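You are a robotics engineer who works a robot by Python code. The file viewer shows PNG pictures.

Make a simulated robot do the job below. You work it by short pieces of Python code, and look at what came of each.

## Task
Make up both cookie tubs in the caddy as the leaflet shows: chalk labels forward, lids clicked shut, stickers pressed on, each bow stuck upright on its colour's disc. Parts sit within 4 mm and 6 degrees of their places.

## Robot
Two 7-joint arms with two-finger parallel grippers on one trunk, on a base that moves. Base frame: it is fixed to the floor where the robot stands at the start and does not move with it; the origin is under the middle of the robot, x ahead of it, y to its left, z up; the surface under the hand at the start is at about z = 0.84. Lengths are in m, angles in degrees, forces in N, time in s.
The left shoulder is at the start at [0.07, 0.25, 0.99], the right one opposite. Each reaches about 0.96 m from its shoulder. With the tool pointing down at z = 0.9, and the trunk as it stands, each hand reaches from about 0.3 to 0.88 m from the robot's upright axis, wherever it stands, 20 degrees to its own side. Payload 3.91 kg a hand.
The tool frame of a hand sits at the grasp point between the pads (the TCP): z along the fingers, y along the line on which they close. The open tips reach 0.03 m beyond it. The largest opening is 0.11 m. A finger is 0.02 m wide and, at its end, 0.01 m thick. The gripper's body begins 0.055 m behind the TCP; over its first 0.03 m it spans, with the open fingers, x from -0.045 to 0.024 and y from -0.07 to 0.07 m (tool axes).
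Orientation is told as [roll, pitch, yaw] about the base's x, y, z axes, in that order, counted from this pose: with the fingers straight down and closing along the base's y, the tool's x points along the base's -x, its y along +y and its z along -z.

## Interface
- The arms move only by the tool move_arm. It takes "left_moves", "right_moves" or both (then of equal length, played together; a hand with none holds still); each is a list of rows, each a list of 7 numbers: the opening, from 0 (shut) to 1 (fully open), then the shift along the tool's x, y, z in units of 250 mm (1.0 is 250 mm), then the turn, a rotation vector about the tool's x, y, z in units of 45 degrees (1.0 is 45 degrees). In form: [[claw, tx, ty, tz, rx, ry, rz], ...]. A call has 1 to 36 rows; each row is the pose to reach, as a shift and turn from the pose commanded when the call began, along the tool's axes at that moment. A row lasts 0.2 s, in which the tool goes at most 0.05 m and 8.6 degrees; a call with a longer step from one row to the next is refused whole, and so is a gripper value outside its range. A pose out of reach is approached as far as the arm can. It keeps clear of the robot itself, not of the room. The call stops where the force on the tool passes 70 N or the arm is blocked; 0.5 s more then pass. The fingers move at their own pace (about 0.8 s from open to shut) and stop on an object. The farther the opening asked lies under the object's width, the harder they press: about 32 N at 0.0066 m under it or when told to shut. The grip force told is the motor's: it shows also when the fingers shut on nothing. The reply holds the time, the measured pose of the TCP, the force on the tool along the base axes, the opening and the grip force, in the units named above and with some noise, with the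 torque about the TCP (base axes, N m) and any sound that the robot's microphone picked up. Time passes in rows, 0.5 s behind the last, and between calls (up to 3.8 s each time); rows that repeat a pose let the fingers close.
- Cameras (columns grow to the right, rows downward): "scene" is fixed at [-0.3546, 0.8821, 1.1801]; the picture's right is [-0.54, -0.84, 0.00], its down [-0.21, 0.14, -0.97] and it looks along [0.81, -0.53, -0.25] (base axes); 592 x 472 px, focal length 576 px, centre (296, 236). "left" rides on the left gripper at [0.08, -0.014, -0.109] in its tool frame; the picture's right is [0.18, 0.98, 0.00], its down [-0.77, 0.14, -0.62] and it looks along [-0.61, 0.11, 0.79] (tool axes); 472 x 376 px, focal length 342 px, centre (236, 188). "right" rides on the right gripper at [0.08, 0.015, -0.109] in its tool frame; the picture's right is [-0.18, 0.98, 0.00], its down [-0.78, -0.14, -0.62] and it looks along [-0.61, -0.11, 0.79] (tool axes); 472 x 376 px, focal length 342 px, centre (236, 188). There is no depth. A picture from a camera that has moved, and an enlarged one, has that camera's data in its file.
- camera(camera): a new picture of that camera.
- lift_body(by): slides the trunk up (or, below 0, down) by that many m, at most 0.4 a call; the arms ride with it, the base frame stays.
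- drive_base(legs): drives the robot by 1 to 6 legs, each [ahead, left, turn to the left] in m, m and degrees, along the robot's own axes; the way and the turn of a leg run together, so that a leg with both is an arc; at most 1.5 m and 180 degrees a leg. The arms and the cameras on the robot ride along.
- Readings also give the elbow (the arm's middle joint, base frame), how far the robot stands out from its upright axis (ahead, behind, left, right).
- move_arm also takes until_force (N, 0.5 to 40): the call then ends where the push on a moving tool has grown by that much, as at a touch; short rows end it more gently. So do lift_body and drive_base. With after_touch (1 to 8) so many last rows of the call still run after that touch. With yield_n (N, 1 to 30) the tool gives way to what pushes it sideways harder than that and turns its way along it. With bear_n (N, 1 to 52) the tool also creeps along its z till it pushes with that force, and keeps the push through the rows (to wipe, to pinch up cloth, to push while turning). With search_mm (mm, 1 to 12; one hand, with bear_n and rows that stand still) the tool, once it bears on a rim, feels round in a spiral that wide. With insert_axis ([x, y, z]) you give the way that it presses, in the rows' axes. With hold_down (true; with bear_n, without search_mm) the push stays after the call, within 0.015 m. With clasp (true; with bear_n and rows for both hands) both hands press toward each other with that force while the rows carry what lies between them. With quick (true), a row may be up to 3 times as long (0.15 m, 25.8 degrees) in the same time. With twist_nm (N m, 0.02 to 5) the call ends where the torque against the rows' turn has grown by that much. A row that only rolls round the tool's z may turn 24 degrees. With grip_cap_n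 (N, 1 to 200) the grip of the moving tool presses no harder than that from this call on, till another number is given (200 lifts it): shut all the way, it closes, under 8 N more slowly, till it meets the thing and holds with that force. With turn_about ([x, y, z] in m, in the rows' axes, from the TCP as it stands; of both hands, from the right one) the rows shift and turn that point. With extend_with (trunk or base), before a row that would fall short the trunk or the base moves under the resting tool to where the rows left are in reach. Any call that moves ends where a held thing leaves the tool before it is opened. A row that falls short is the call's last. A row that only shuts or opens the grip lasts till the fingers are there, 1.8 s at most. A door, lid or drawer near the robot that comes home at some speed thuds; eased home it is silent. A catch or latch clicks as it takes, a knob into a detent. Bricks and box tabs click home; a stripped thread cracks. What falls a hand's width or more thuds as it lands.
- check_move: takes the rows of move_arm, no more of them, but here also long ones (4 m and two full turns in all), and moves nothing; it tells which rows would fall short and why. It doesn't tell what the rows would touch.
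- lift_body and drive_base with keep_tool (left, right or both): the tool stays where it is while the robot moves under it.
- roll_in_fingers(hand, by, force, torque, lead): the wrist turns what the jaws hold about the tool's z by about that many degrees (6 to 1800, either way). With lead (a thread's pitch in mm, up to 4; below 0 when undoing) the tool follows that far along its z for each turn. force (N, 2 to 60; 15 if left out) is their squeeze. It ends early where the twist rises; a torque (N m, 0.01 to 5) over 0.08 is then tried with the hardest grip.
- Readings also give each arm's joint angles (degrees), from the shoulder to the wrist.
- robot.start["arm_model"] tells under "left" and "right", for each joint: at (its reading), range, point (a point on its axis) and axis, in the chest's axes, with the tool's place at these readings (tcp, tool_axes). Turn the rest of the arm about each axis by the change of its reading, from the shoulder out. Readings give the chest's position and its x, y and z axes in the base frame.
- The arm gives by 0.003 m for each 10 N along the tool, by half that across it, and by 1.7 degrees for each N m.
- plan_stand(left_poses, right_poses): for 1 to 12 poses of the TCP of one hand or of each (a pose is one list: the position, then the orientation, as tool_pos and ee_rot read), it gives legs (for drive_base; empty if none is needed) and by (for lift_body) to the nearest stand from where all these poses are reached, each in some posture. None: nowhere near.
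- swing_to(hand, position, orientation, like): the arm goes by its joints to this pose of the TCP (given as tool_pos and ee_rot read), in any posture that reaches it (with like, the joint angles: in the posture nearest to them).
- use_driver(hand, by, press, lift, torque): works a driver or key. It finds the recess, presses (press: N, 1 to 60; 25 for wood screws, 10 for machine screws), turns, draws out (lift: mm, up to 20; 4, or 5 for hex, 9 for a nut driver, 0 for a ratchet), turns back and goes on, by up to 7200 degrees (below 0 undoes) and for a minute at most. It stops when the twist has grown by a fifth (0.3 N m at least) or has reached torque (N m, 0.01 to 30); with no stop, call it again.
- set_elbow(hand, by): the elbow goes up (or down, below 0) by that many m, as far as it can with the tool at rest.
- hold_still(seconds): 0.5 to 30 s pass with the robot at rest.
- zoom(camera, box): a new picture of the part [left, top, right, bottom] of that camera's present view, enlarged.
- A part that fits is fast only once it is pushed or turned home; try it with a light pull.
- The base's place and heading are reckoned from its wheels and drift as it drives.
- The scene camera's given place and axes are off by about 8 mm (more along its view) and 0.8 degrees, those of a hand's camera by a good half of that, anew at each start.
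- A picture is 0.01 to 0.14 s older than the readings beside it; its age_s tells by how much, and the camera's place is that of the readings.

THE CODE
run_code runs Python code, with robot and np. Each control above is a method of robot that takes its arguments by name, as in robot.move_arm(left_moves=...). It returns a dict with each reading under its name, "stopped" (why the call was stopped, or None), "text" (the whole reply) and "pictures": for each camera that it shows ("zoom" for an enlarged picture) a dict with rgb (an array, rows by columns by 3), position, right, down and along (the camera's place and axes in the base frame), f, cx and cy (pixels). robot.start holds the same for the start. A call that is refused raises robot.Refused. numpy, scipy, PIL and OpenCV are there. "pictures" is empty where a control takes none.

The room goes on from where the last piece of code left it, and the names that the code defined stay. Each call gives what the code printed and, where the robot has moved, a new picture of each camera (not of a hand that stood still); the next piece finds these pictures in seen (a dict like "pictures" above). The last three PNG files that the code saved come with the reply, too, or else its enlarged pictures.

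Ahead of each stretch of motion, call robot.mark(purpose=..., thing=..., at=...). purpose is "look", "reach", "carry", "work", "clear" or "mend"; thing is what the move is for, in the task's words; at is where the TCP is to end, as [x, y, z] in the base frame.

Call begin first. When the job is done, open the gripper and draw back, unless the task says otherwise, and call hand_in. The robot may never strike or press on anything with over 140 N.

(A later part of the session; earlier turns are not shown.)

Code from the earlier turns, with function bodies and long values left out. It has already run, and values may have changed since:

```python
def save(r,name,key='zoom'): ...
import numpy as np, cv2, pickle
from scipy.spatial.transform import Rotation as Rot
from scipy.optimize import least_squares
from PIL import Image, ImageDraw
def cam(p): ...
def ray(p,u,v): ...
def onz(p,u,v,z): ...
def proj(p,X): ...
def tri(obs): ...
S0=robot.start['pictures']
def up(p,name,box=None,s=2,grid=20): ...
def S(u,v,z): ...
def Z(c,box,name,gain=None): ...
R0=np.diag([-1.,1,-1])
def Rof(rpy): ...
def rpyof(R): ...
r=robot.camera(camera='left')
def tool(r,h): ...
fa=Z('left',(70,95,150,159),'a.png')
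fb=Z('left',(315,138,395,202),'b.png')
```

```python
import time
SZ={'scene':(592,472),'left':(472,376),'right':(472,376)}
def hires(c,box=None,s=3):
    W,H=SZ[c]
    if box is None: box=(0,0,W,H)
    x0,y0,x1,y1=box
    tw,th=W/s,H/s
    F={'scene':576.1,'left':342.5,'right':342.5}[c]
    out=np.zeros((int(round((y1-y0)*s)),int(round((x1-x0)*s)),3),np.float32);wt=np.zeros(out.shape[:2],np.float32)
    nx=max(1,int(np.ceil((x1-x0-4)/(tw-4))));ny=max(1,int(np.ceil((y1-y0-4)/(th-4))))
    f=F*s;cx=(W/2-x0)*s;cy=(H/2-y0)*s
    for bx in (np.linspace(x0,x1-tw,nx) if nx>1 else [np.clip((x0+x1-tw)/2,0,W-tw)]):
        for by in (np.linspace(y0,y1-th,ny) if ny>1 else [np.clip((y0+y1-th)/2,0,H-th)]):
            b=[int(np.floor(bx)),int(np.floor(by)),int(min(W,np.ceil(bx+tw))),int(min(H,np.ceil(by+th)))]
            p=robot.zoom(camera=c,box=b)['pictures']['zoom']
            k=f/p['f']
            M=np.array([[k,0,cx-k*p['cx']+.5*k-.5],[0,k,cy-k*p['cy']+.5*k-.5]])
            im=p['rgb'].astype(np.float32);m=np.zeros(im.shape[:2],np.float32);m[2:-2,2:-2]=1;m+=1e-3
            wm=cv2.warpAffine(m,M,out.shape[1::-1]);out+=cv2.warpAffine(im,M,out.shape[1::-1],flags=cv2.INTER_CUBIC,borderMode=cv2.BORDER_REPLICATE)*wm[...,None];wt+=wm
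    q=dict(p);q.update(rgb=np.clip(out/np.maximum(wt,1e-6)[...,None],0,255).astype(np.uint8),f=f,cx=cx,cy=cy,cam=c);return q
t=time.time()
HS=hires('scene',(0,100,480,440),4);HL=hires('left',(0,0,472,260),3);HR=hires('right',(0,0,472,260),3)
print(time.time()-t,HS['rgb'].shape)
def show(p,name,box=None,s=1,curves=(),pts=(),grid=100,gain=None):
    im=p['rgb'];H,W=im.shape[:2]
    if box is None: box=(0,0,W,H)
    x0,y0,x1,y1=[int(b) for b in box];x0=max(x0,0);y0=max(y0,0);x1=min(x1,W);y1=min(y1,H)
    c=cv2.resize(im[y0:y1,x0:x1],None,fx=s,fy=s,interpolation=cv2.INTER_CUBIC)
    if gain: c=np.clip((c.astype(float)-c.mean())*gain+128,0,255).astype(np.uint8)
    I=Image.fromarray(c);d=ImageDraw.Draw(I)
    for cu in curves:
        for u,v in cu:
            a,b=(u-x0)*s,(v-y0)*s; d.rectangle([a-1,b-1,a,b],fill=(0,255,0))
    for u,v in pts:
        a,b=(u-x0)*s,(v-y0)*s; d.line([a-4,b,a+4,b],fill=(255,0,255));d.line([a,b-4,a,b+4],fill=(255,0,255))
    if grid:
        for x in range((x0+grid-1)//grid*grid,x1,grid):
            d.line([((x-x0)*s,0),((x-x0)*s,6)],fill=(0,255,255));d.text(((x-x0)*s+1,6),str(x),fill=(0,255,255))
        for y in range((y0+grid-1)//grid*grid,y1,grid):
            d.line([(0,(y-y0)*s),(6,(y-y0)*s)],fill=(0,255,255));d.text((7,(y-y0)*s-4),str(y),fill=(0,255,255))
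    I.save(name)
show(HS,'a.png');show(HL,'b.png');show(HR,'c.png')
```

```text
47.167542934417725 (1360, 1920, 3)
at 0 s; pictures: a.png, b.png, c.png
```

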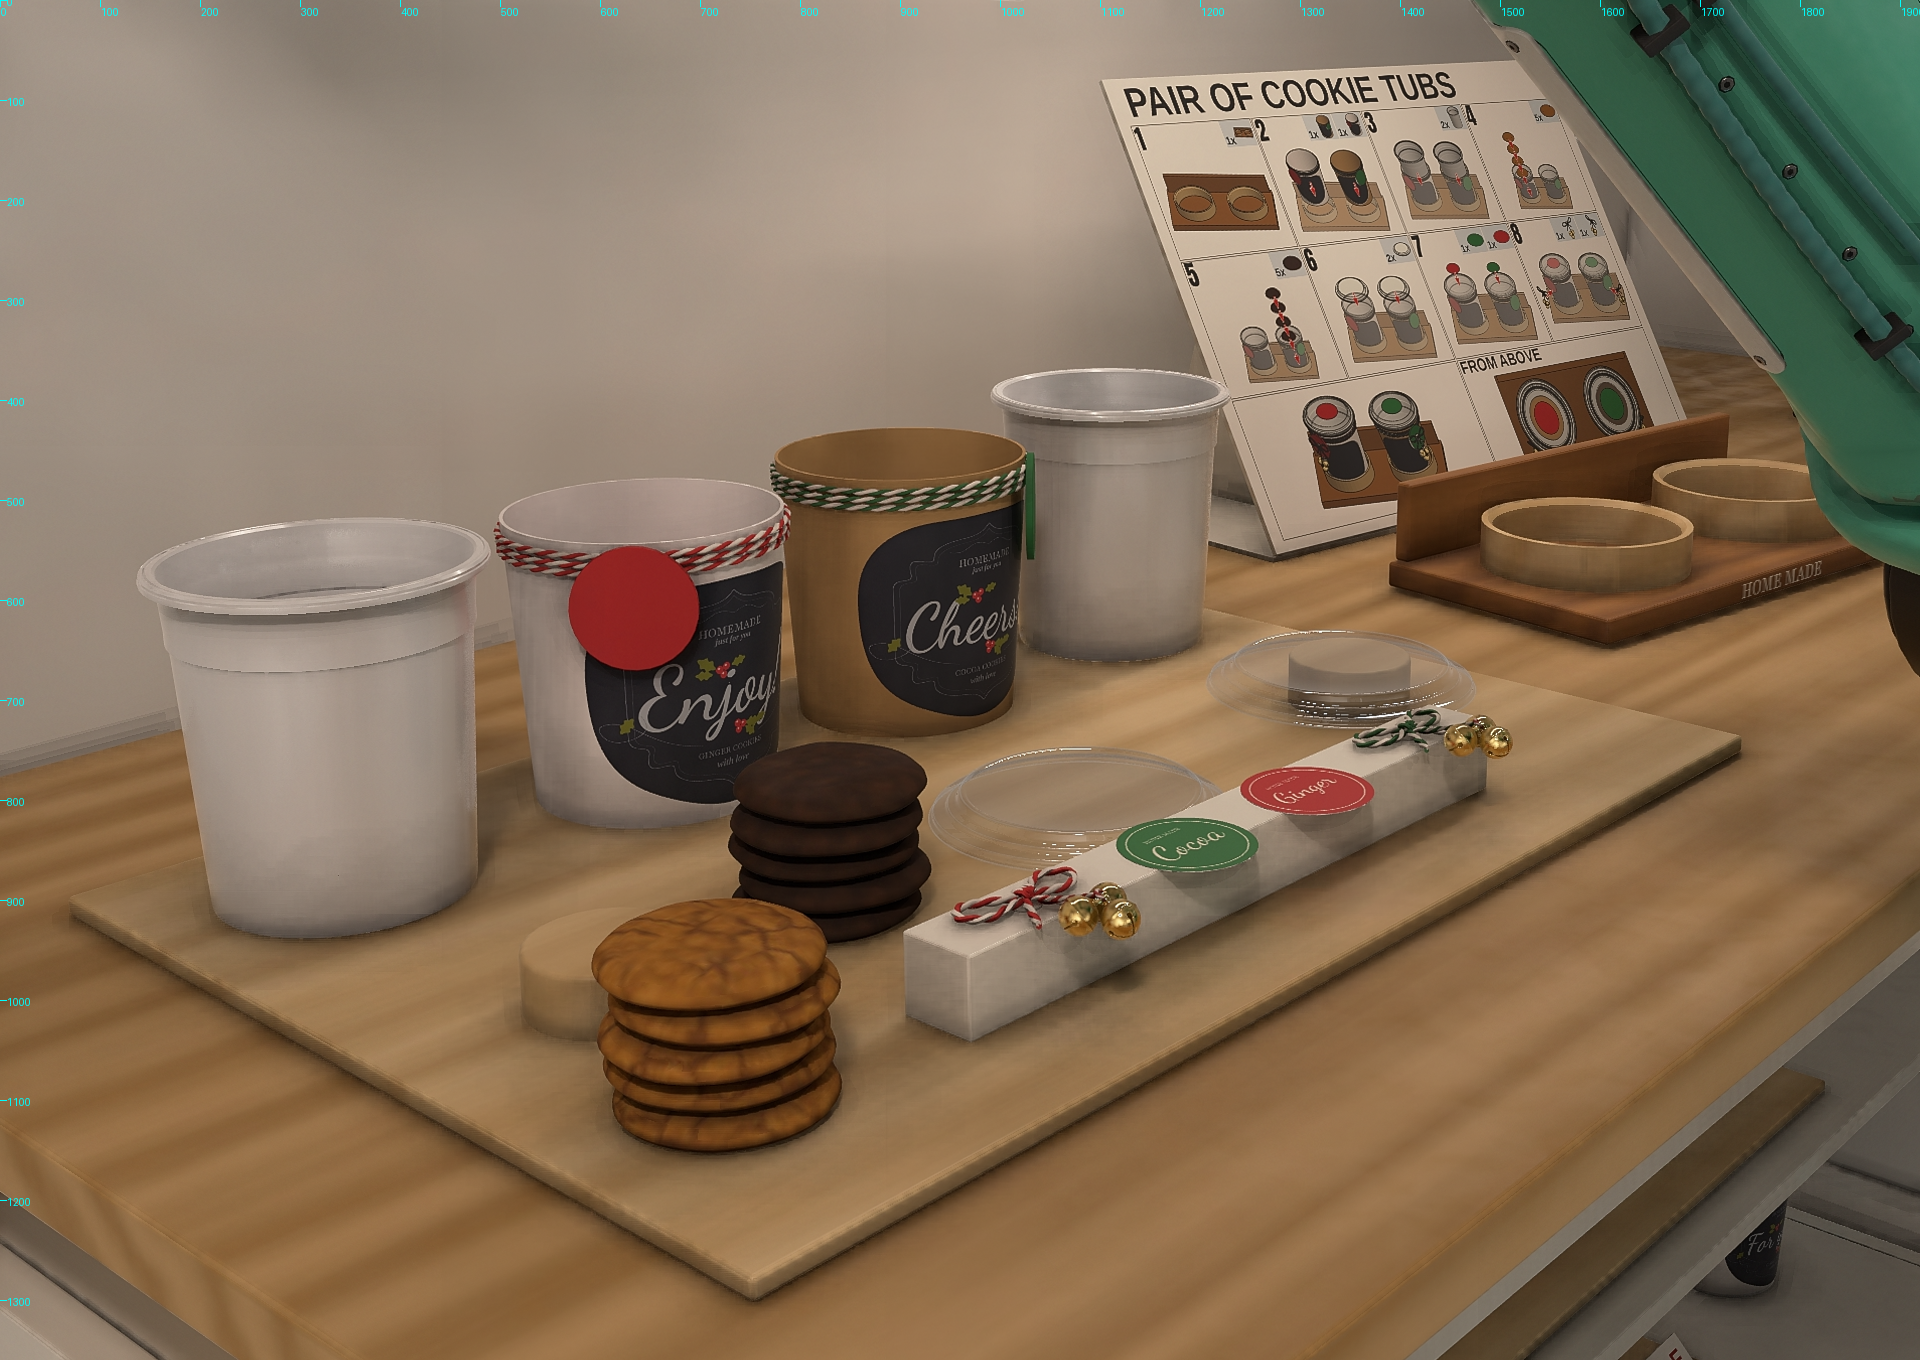

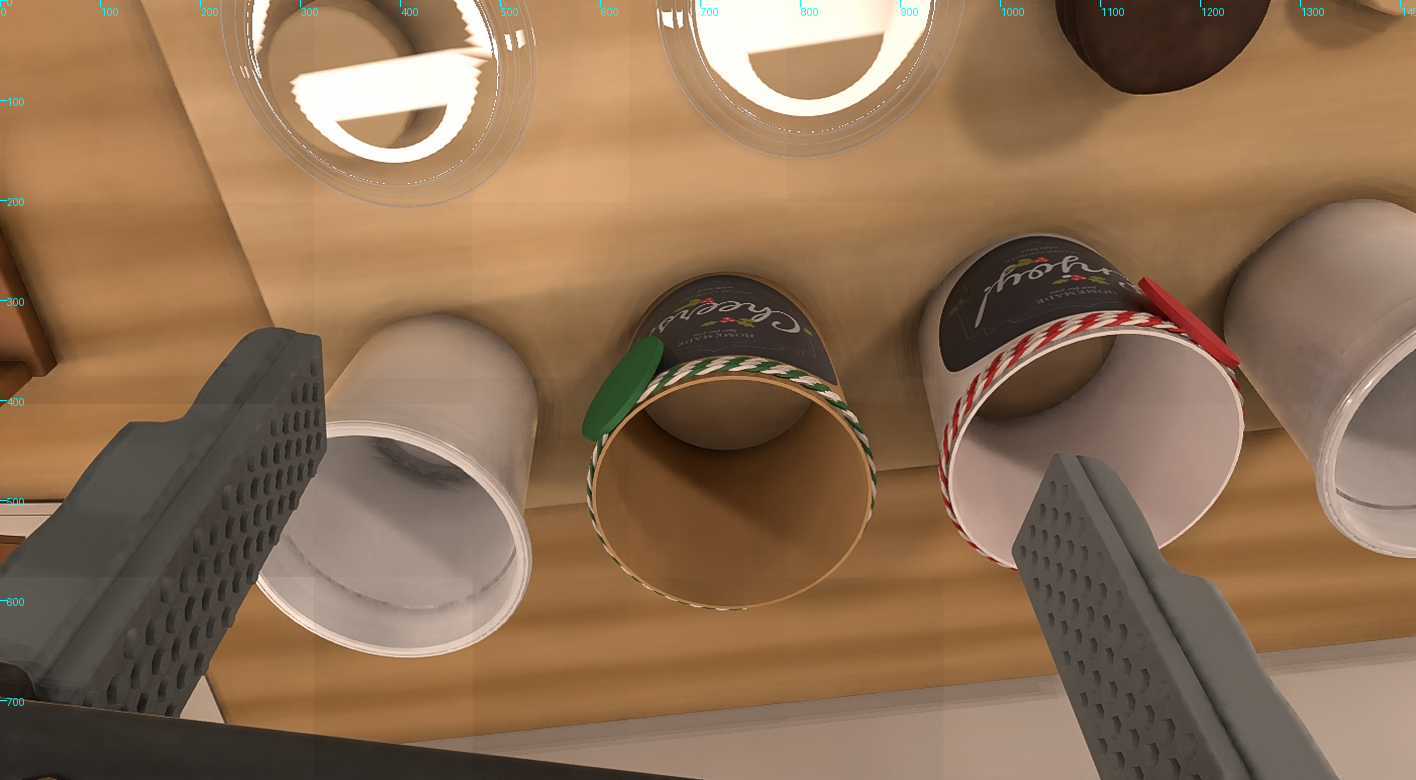

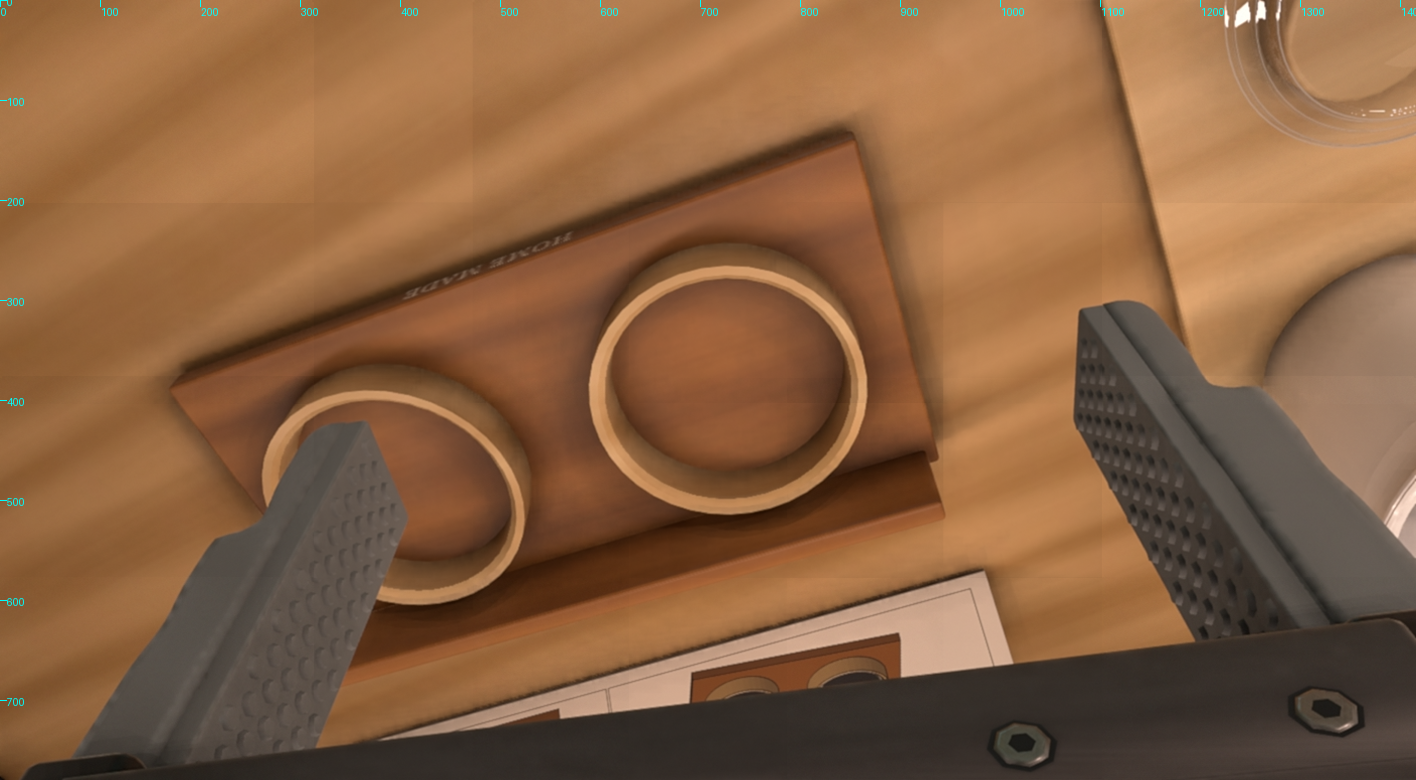

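```python
show(HS,'a.png',(480,340,1260,860),2,grid=50)
show(HS,'b.png',(1180,390,1920,800),2,grid=50)
show(HL,'c.png',(560,200,1416,640),2,grid=50)
```

```text
at 0 s; pictures: a.png, b.png, c.png
```

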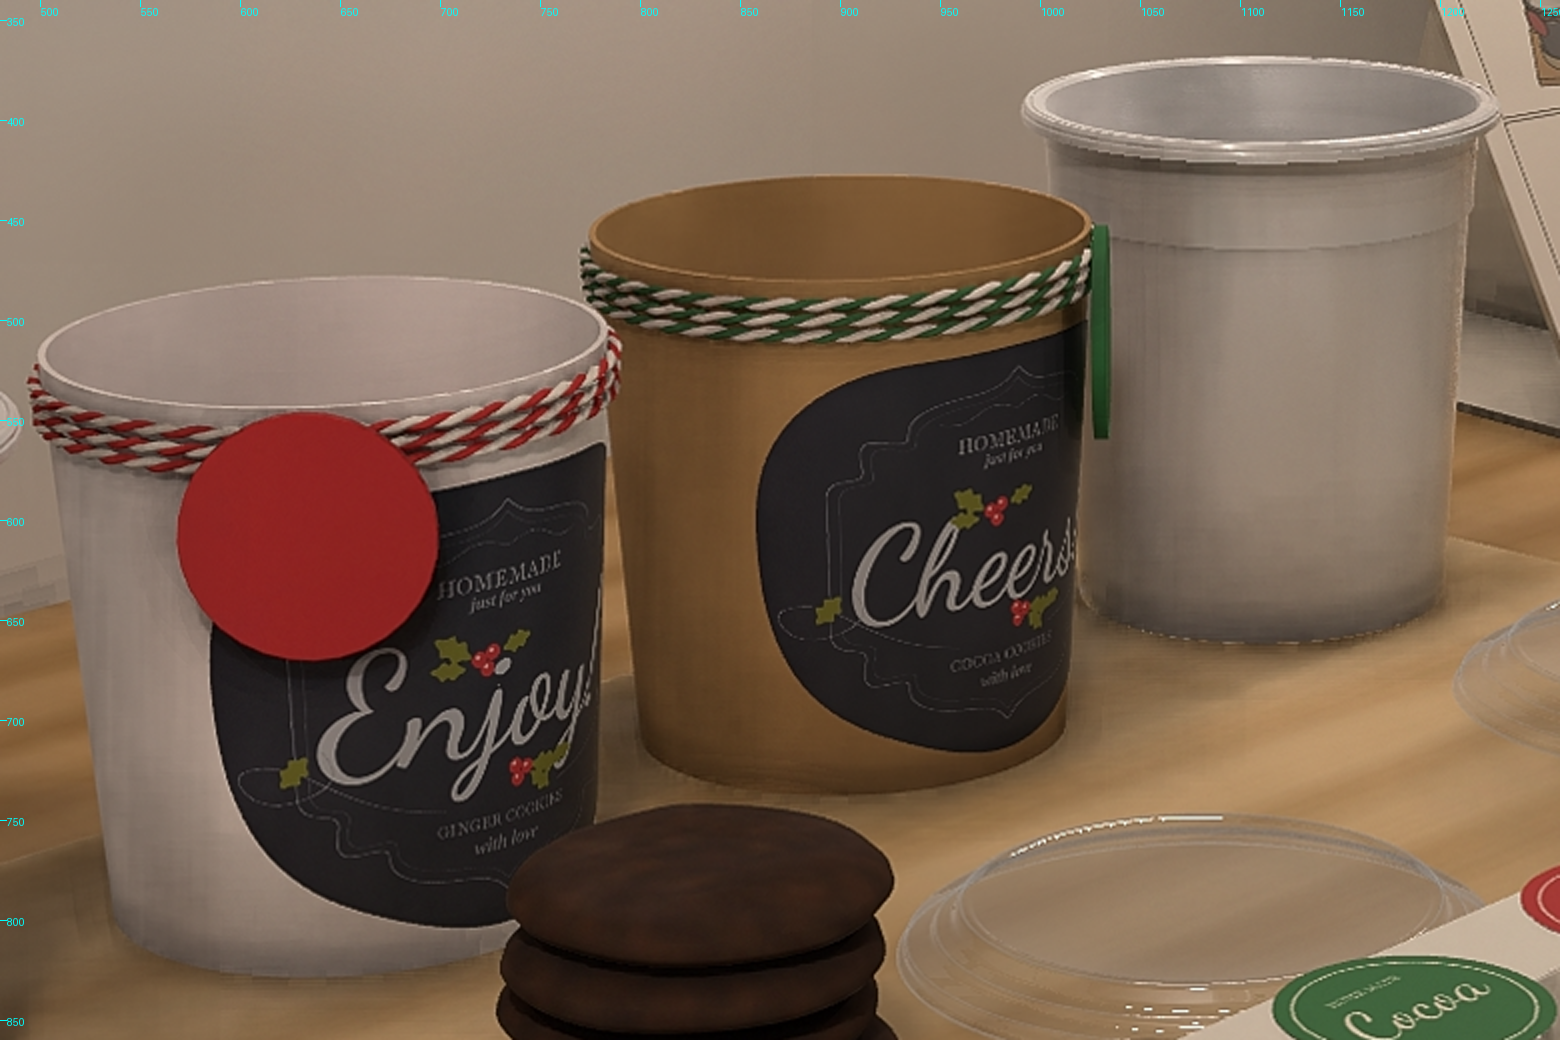

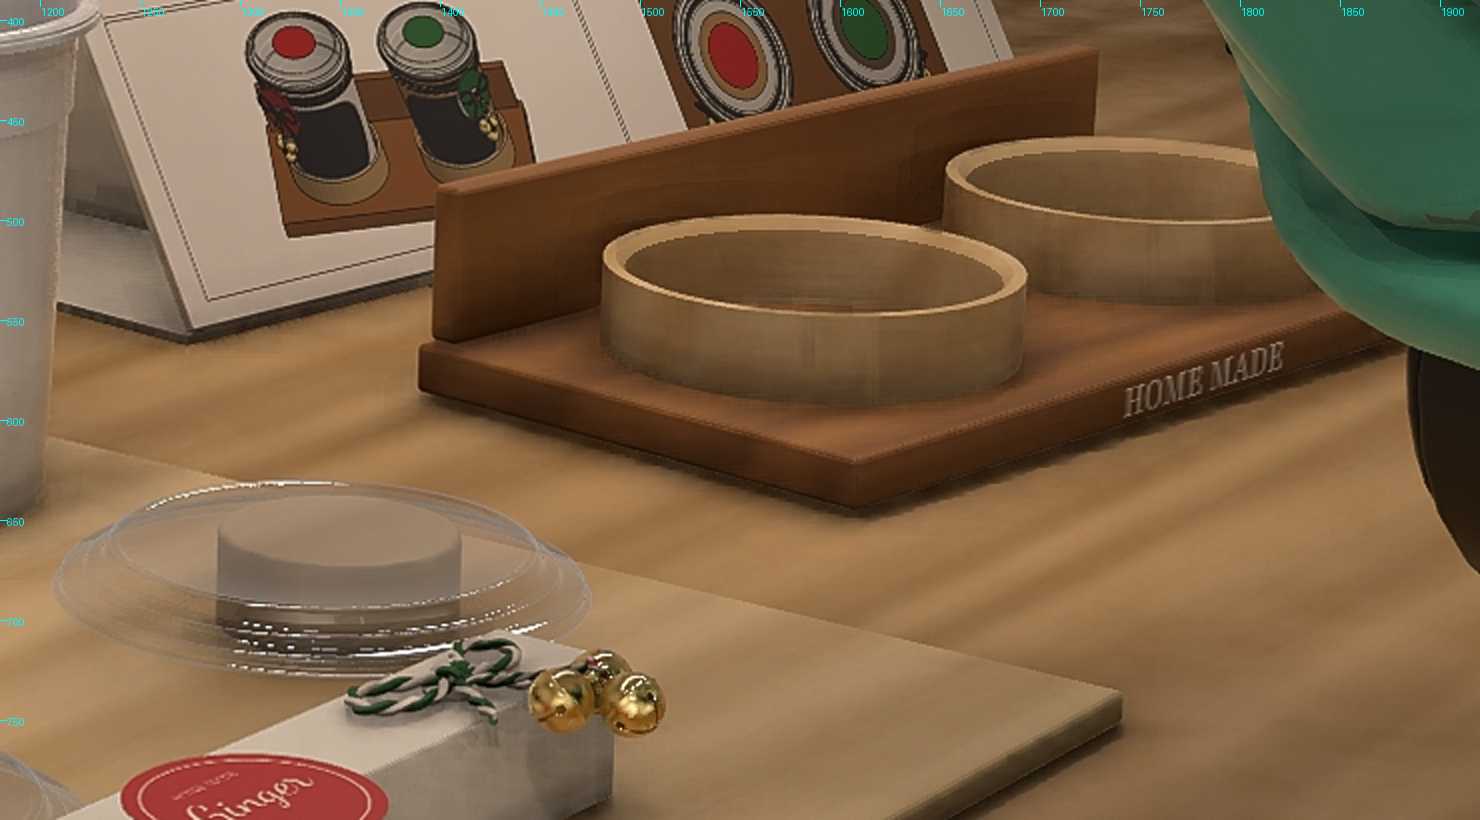

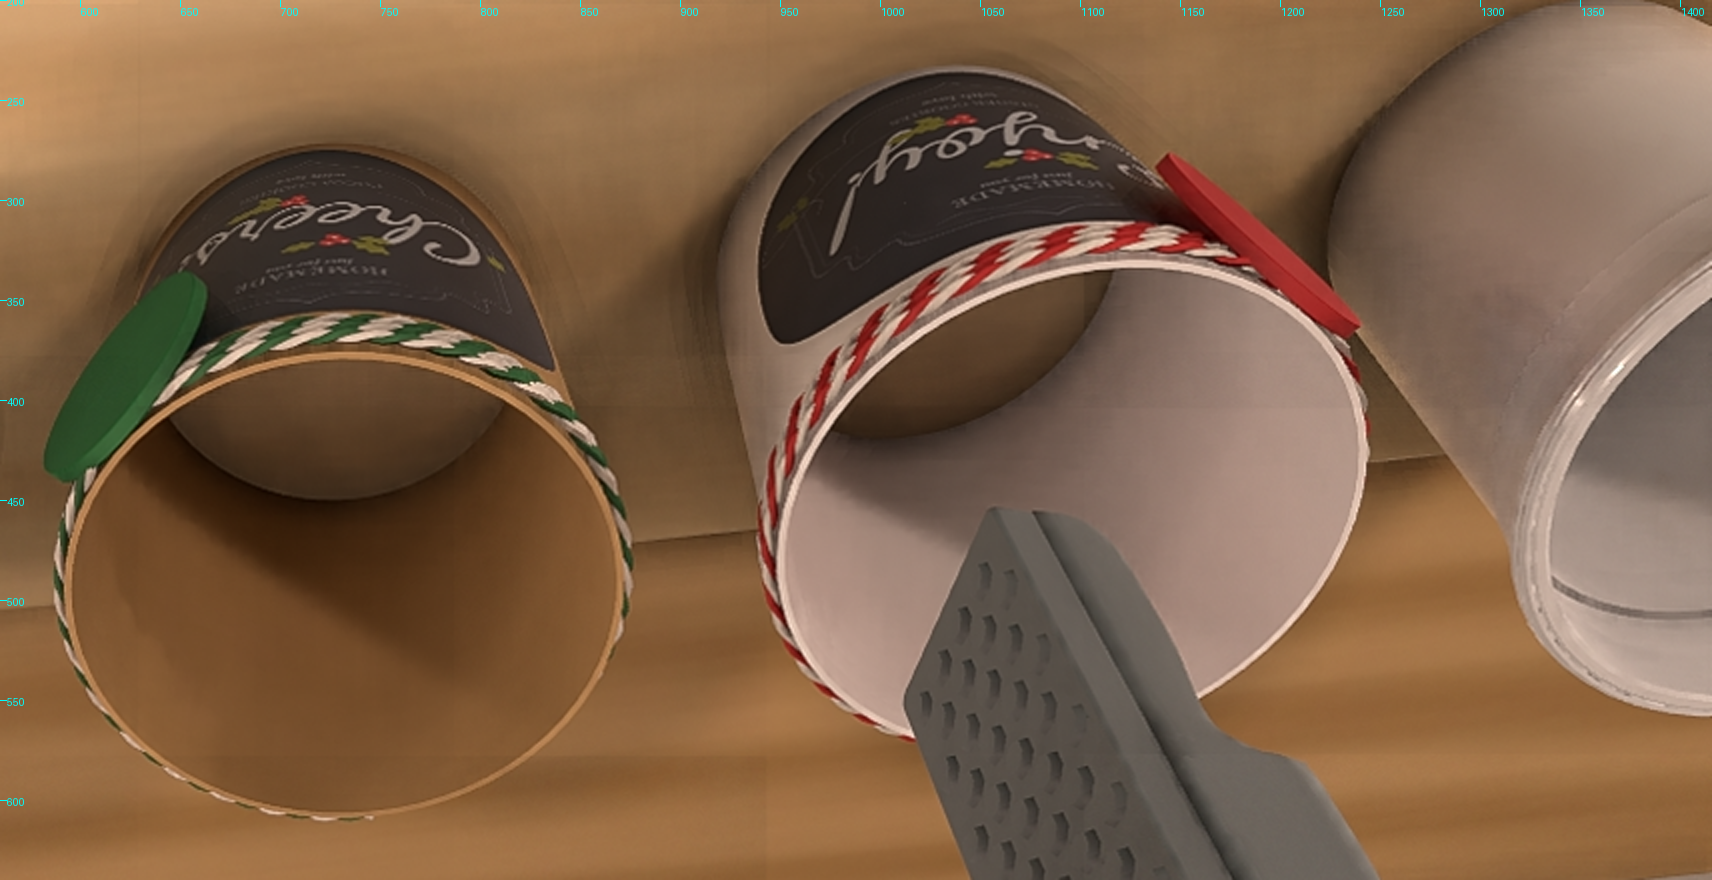

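```python
P={};PR={}
def par(n,v,sig=None):
    P[n]=np.atleast_1d(np.array(v,float))
    if sig is not None: PR[n]=(P[n].copy(),np.broadcast_to(np.array(sig,float),P[n].shape).copy())
d=np.pi/180
par('scene',[0]*6,[.007,.007,.012,.8*d,.8*d,.8*d]);par('left',[0]*6,[.004]*3+[.5*d]*3);par('right',[0]*6,[.004]*3+[.5*d]*3)
def cal(p,c=None):
    c=c or p['cam'];o,R=cam(p);x=P[c]
    U,_,Vt=np.linalg.svd(R);R=U@Vt
    o2=o+R.T@x[:3];R2=Rot.from_rotvec(x[3:]).as_matrix()@R
    if p.get('id') in P:
        e=P[p['id']];o2=o2+e[:3];R2=R2@Rot.from_rotvec(e[3:]).as_matrix().T
    q=dict(p);q.update(position=o2,right=R2[0],down=R2[1],along=R2[2]);return q
def circ(c,z,r,n=120,a=None):
    a=np.linspace(0,2*np.pi,n,endpoint=False) if a is None else a
    return np.c_[c[0]+r*np.cos(a),c[1]+r*np.sin(a),np.full(len(a),z)]
def circres(q,uv,c,z,r):
    o,R=cam(q)
    K=np.array([[q['f'],0,q['cx']],[0,q['f'],q['cy']],[0,0,1]])
    H=K@np.c_[R[:,0],R[:,1],R@(np.array([c[0],c[1],z])-o)]
    Hi=np.linalg.inv(H);C=Hi.T@np.diag([1,1,-r*r])@Hi
    x=np.c_[uv,np.ones(len(uv))];g=x@C
    return (g*x).sum(1)/(2*np.linalg.norm(g[:,:2],axis=1))
OBS=[]
def oc(p,uv,fn,sig=1.5,name=''): OBS.append(('c',p,np.array(uv,float),fn,sig,name))
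def op(p,uv,fn,sig=1.5,name=''): OBS.append(('p',p,np.array(uv,float).reshape(-1,2),fn,sig,name))
def ol(p,uv,fn,sig=1.5,name=''): OBS.append(('l',p,np.array(uv,float).reshape(-1,2),fn,sig,name))
def resid(o,cache):
    k,p,uv,fn,sig,name=o
    if id(p) not in cache: cache[id(p)]=cal(p)
    q=cache[id(p)]
    if k=='c': return circres(q,uv,*fn())/sig
    if k=='p': return (proj(q,fn())-uv).ravel()/sig
    if k=='l':
        a,b=proj(q,np.array(fn()));t=(b-a)/np.linalg.norm(b-a);return ((uv-a)@np.array([-t[1],t[0]]))/sig
def solve(names=None,obs=None,verbose=True):
    names=names or list(P);obs=obs if obs is not None else OBS
    def setx(x):
        i=0
        for n in names: P[n]=x[i:i+len(P[n])].copy();i+=len(P[n])
    def f(x):
        setx(x);cache={}
        return np.concatenate([resid(o,cache) for o in obs]+[(P[n]-PR[n][0])/PR[n][1] for n in names if n in PR])
    s=least_squares(f,np.concatenate([P[n] for n in names]),loss='soft_l1',f_scale=2.0,x_scale=0.01,max_nfev=40);setx(s.x)
    sd=np.sqrt(np.diag(np.linalg.pinv(s.jac.T@s.jac)));i=0
    if verbose:
        for n in names:
            if not n.startswith('_'): print(n,P[n],'+-',sd[i:i+len(P[n])])
            i+=len(P[n])
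        cache={}
        print('big:',[(o[5],o[1]['cam'],np.round(np.abs(resid(o,cache)).max()*o[4],1)) for o in obs if np.abs(resid(o,cache)).max()>2], 'rms',np.sqrt(np.mean(s.fun**2)))
def cr(pts,x0,y0,s): return np.array(pts,float)/s+[x0,y0]
par('zt',.845,.01);par('zb',.85,.01)
par('slW',[.5,.583]);par('slB',[.543,.449]);par('sl',[.116,.054,.046]) # h, r top mid, r bottom outer
par('tubB',[.586,.318]);par('tubA',[.47,.712]);par('tub',[.125,.059,.045],[.02,.01,.01])
par('cad',[.55,-.028,10*d]);par('cadd',[.075,.055,.04,.015,.07,.15,.08],[.02]*7) # half spacing, ring r, ring top h, base h, front, half len, back
par('lid1',[.4,.448]);par('lid2',[.44,.28,.01],[1,1,.01]);par('lidr',.061,.01)
def cadp(x,y,z):
    c=P['cad'];return np.array([c[0]+x*np.cos(c[2])-y*np.sin(c[2]),c[1]+x*np.sin(c[2])+y*np.cos(c[2]),P['zt'][0]+z])
A=lambda p:cr(p,480,340,2);B=lambda p:cr(p,1180,390,2);C=lambda p:cr(p,560,200,2)
top=lambda n:(lambda:(P[n],P['zb'][0]+P['sl'][0],P['sl'][1]));bot=lambda n,e=0:(lambda:(P[n],P['zb'][0],P['sl'][2]-e))
oc(HS,A([(42,357),(606,333),(370,277),(200,290),(520,286),(130,396),(250,407),(450,395),(560,367)]),top('slW'),name='slW')
oc(HS,A([(593,232),(1092,226),(850,175),(700,187),(1000,186),(680,270),(800,279),(950,272),(1050,253)]),top('slB'),name='slB')
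oc(HS,A([(108,905),(180,962),(300,977),(420,968)]),bot('slW'),name='slWb');oc(HS,A([(641,738),(720,779),(850,793),(980,777),(1064,735)]),bot('slB'),name='slBb')
oc(HL,C([(68,580),(620,590),(345,355),(335,814),(150,420),(540,420),(130,730),(550,728)]),top('slB'),name='slB')
oc(HL,C([(781,560),(1365,450),(1140,264),(900,335),(1300,310),(1290,620),(830,680),(1210,688)]),top('slW'),name='slW')
oc(HL,C([(330,144),(210,195),(450,185)]),bot('slB'),name='slBb');oc(HL,C([(335,501),(230,473),(450,465)]),bot('slB',.0015),name='slBi')
oc(HL,C([(950,65),(800,130)]),bot('slW'),name='slWb');oc(HL,C([(890,438),(1030,390)]),bot('slW',.0015),name='slWi')
tt=lambda n,dz=0:(lambda:(P[n],P['zb'][0]+P['tub'][0]-dz,P['tub'][1]));tb=lambda n:(lambda:(P[n],P['zb'][0]+.001,P['tub'][2]))
oc(HS,A([(1021,110),(1500,107)]),tt('tubB',.002),name='tubB');oc(HS,A([(1265,56)]),tt('tubB',0.0003),name='tubB');oc(HS,A([(1260,163)]),tt('tubB',.004),sig=3,name='tubB')
oc(HS,A([(1090,608),(1170,636),(1270,643),(1380,632)]),tb('tubB'),2,'tubBb')
oc(HL,[(532,560),(410,657),(300,625),(360,421),(470,455)],tt('tubB',.002),2.5,'tubB');oc(HL,[(435,314),(505,350),(360,352)],tb('tubB'),2.5,'tubBb')
oc(HR,[(1400,254),(1320,285)],tb('tubB'),3,'tubBb')
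oc(HS,[(136,580),(490,552)],tt('tubA',.002),name='tubA');oc(HS,[(370,518)],tt('tubA',.0003),name='tubA');oc(HS,[(260,614)],tt('tubA',.004),3,name='tubA');oc(HS,[(212,908),(310,938),(410,922),(475,885)],tb('tubA'),3,'tubAb')
oc(HL,[(1316,475),(1400,556),(1350,385)],tt('tubA',.002),3,'tubA');oc(HL,[(1360,199),(1280,229)],tb('tubA'),3,'tubAb')
ring=lambda s,top=True:(lambda:(cadp(0,s*P['cadd'][0],0),P['zt'][0]+P['cadd'][2 if top else 3],P['cadd'][1]))
oc(HS,B([(603,258),(1027,275),(790,214),(850,316),(680,298),(980,303),(680,222),(930,227)]),ring(1),name='rL');oc(HS,B([(601,343),(700,388),(860,405),(980,392),(1025,362)]),ring(1,False),name='rLb')
oc(HS,B([(946,175),(1100,137),(1200,224),(1040,210),(1230,145)]),ring(-1),name='rR');oc(HS,B([(1060,297),(1200,305)]),ring(-1,False),2,name='rRb')
oc(HR,[(589,385),(867,385),(727,265),(728,514),(630,298),(825,300),(630,475),(828,478)],ring(1),name='rL');oc(HR,[(263,475),(372,390),(524,515),(420,604),(490,440)],ring(-1),name='rR')
D=lambda i:P['cadd'][i]
op(HS,B([(856,462)]),lambda:cadp(-D(4),D(5),D(3)),2,'fl');op(HS,B([(856,508)]),lambda:cadp(-D(4),D(5),0),2,'flb');op(HS,B([(419,345)]),lambda:cadp(D(6),D(5),D(3)),2,'bl');op(HS,B([(419,388)]),lambda:cadp(D(6),D(5),0),2,'blb')
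op(HR,[(855,140)],lambda:cadp(-D(4),D(5),D(3)),2,'fl');op(HR,[(171,386)],lambda:cadp(-D(4),-D(5),D(3)),2,'fr');op(HR,[(937,460)],lambda:cadp(D(6),D(5),D(3)),2,'bl');op(HL,[(50,377)],lambda:cadp(D(6),D(5),D(3)),4,'bl')
l2=lambda:(P['lid2'],P['zb'][0]+P['lid2'][2],P['lidr'][0]);l1=lambda:(P['lid1'],P['zb'][0],P['lidr'][0])
oc(HS,B([(54,585),(592,600),(330,677),(150,655)]),l2,2,'lid2');oc(HL,[(410,207),(537,75),(222,20),(290,160),(500,160)],l2,2.5,'lid2');oc(HR,[(1345,146),(1225,20),(1260,112)],l2,2.5,'lid2')
oc(HL,[(803,158),(657,15),(963,15),(700,108),(915,112)],l1,2.5,'lid1');oc(HS,[(929,815),(1030,866),(960,849)],l1,2,'lid1')
for n,a,b in [('bW',(486,660),(1037,155)),('bB',(996,511),(333,239)),('b2W',(520,770),(961,120)),('b2B',(1020,612),(293,202)),('lfB',(828,610),(496,263))]:
    par(n,tri([(HS,*A([a])[0]),(HL,*C([b])[0])])[0]);op(HS,A([a]),(lambda n=n:P[n]),1.5,n);op(HL,C([b]),(lambda n=n:P[n]),1.5,n)
par('tip',[.009,.03],[.001,.001])
def camtool(p,h):
    # tool pose implied by the camera's stated pose
    o,R=cam(p);m=MOUNT[h];Rt=R.T@m[1];U,_,Vt=np.linalg.svd(Rt);Rt=U@Vt;return o-Rt@m[0],Rt
def mk(pos,along,right):
    a=np.array(along,float);a/=np.linalg.norm(a);r=np.array(right,float);r-=a*(a@r);r/=np.linalg.norm(r);return np.array(pos),np.array([r,np.cross(a,r),a])
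MOUNT={'left':mk([.08,-.0145,-.109],[-.606,.111,.788],[.179,.984,0]),'right':mk([.08,.0145,-.109],[-.606,-.111,.788],[-.179,.984,0])}
def ft(p,h,sx,sy,op_=.055):
    t,R=camtool(p,h);return lambda:t+R@np.array([sx*P['tip'][0],sy*op_,P['tip'][1]])
fa['cam']=fb['cam']='left'
op(fa,[(438,198)],ft(fa,'left',1,-1),10,'f');op(fa,[(459,652)],ft(fa,'left',-1,-1),10,'f');op(fb,[(440,152)],ft(fa,'left',1,1),10,'f');op(fb,[(260,538)],ft(fa,'left',-1,1),10,'f')
op(HR,[(366,422)],ft(HR,'right',1,-1),3,'f');op(HR,[(408,520)],ft(HR,'right',-1,-1),3,'f');op(HR,[(1080,309)],ft(HR,'right',1,1),3,'f');op(HR,[(1074,420)],ft(HR,'right',-1,1),3,'f')
solve()
print(camtool(HL,'left'),camtool(HR,'right'))
HF=hires('scene',(225,20,345,110),5);show(HF,'a.png',s=2,grid=50)
```

```text
scene [-0.002   0.0039 -0.0057  0.0005 -0.0011  0.0063] +- [0.0033 0.0027 0.0047 0.0019 0.0031 0.0021]
left [ 0.0027 -0.0024  0.0021 -0.0113  0.0028 -0.0031] +- [0.0007 0.0008 0.0009 0.0029 0.0037 0.0024]
right [-0.0013  0.0013 -0.0024 -0.0019  0.001   0.0057] +- [0.001  0.0009 0.001  0.0042 0.0051 0.0027]
zt [0.8405] +- [0.0025]
zb [0.8459] +- [0.0026]
slW [0.4997 0.5852] +- [0.0014 0.0017]
slB [0.5422 0.4515] +- [0.0016 0.0011]
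sl [0.1155 0.0543 0.0478] +- [0.0007 0.0004 0.0004]
tubB [0.5847 0.3181] +- [0.0019 0.0011]
tubA [0.4584 0.718 ] +- [0.0016 0.0024]
tub [0.1239 0.0582 0.0462] +- [0.0008 0.0004 0.0006]
cad [ 0.554  -0.0339  0.1702] +- [0.0018 0.002  0.0039]
cadd [0.0778 0.0569 0.0372 0.0127 0.0741 0.1535 0.0742] +- [0.0006 0.0004 0.0009 0.0009 0.0008 0.0011 0.0009]
lid1 [0.3815 0.4547] +- [0.0013 0.0012]
lid2 [0.4274 0.292  0.0124] +- [0.0013 0.001  0.001 ]
lidr [0.0598] +- [0.0005]
bW [0.4492 0.5747 0.9068] +- [0.0013 0.0017 0.0023]
bB [0.4913 0.441  0.9066] +- [0.0015 0.0011 0.0024]
b2W [0.4531 0.5671 0.8819] +- [0.0014 0.0017 0.0025]
b2B [0.4954 0.4334 0.8815] +- [0.0016 0.0012 0.0025]
lfB [0.4984 0.4782 0.8884] +- [0.0016 0.0013 0.0025]
tip [0.0096 0.0298] +- [0.0002 0.0009]
big: [('slW', 'left', np.float64(3.3)), ('slBb', 'left', np.float64(3.3)), ('tubBb', 'left', np.float64(5.6)), ('lid2', 'left', np.float64(6.1))] rms 0.6152825420453873
(array([0.4019, 0.4151, 1.1932]), array([[-1.    ,  0.    , -0.0006],
       [ 0.    ,  1.    , -0.0012],
       [ 0.0006, -0.0012, -1.    ]])) (array([0.4182, 0.0594, 1.1403]), array([[-1.    , -0.0011, -0.0016],
       [-0.0011,  1.    , -0.0007],
       [ 0.0016, -0.0007, -1.    ]]))
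at 0 s; pictures: a.png
```

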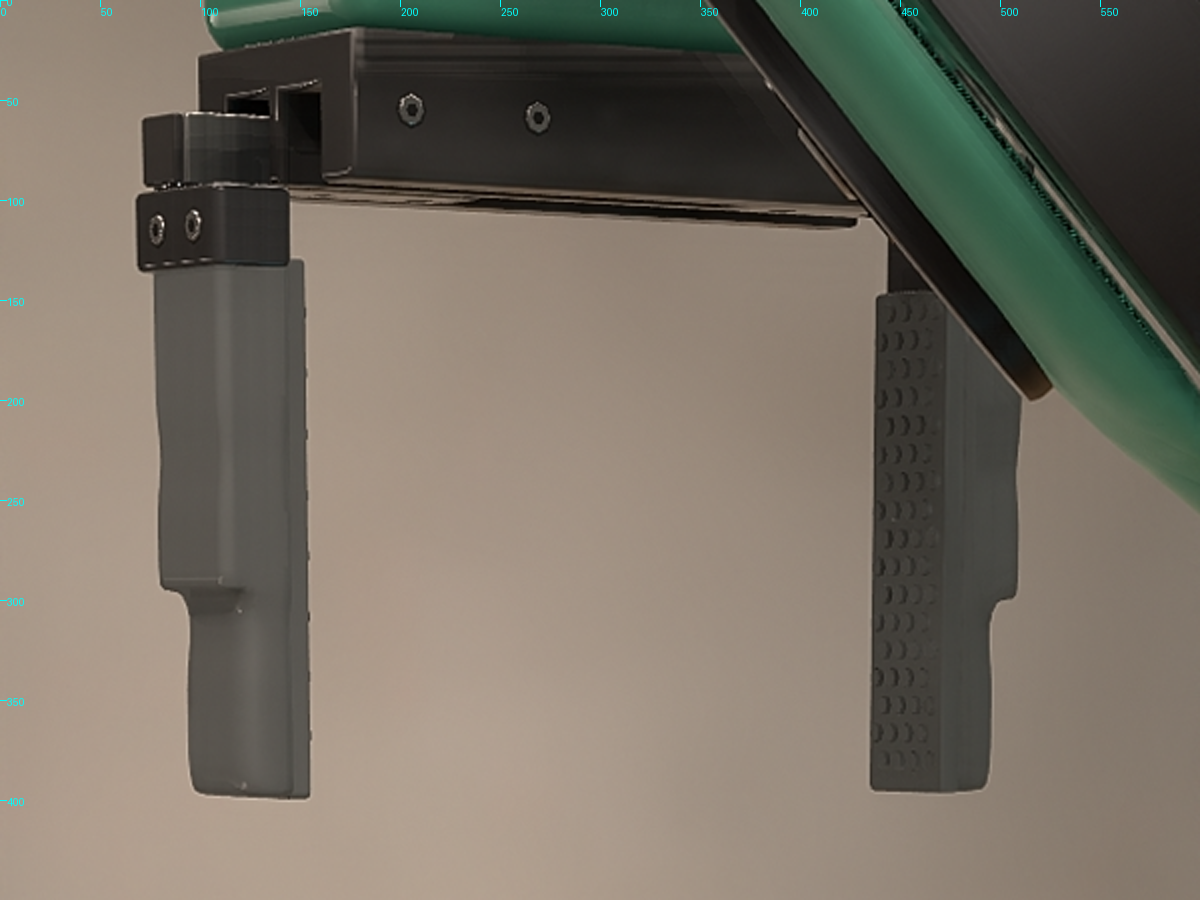

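```python
op(HF,[(155,399)],ft(HL,'left',1,1),2.5,'sf');op(HF,[(435,394.5)],ft(HL,'left',-1,-1),2.5,'sf');op(HF,[(471.5,396)],ft(HL,'left',1,-1),2.5,'sf')
solve()
HC=hires('scene',(140,280,240,392),6);show(HC,'a.png',s=2,grid=50)
HB=hires('scene',(220,270,385,365),6);show(HB,'b.png',s=2,grid=50)
q=Z('scene',(385,385,475,457),'c.png')
```

```text
scene [-0.0018 -0.0026 -0.0007  0.0029 -0.0011  0.0085] +- [0.0028 0.0021 0.004  0.0018 0.003  0.0019]
left [ 0.0028 -0.003   0.0016 -0.0077  0.0034 -0.0034] +- [0.0006 0.0007 0.0009 0.0024 0.0032 0.0024]
right [-0.0029  0.0009 -0.0026  0.0006 -0.008   0.0037] +- [0.0009 0.0009 0.001  0.004  0.0047 0.0027]
zt [0.8454] +- [0.0019]
zb [0.8508] +- [0.0019]
slW [0.4988 0.5836] +- [0.0011 0.0011]
slB [0.5408 0.4511] +- [0.0012 0.0008]
sl [0.1146 0.0539 0.0474] +- [0.0006 0.0003 0.0003]
tubB [0.583  0.3189] +- [0.0014 0.001 ]
tubA [0.458  0.7156] +- [0.0015 0.0016]
tub [0.1228 0.0579 0.0458] +- [0.0007 0.0004 0.0006]
cad [ 0.5523 -0.0301  0.1718] +- [0.0016 0.0017 0.0039]
cadd [0.0767 0.0562 0.0371 0.0128 0.0731 0.1514 0.074 ] +- [0.0005 0.0003 0.0009 0.0009 0.0007 0.0009 0.0009]
lid1 [0.3817 0.4541] +- [0.0012 0.0009]
lid2 [0.427  0.2927 0.0124] +- [0.0011 0.001  0.0009]
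lidr [0.0593] +- [0.0004]
bW [0.4488 0.5731 0.9112] +- [0.0011 0.0011 0.0017]
bB [0.4903 0.4407 0.9111] +- [0.0012 0.0009 0.0018]
b2W [0.4527 0.5656 0.8864] +- [0.0012 0.0011 0.0018]
b2B [0.4945 0.4331 0.8862] +- [0.0013 0.0009 0.0019]
lfB [0.4975 0.4775 0.893 ] +- [0.0013 0.001  0.0018]
tip [0.0096 0.03  ] +- [0.0002 0.0009]
big: [('slW', 'left', np.float64(4.0)), ('slBb', 'left', np.float64(3.9)), ('tubBb', 'left', np.float64(5.9)), ('rL', 'right', np.float64(3.5))] rms 0.672621492732006
at 0 s; pictures: a.png, b.png, c.png
```

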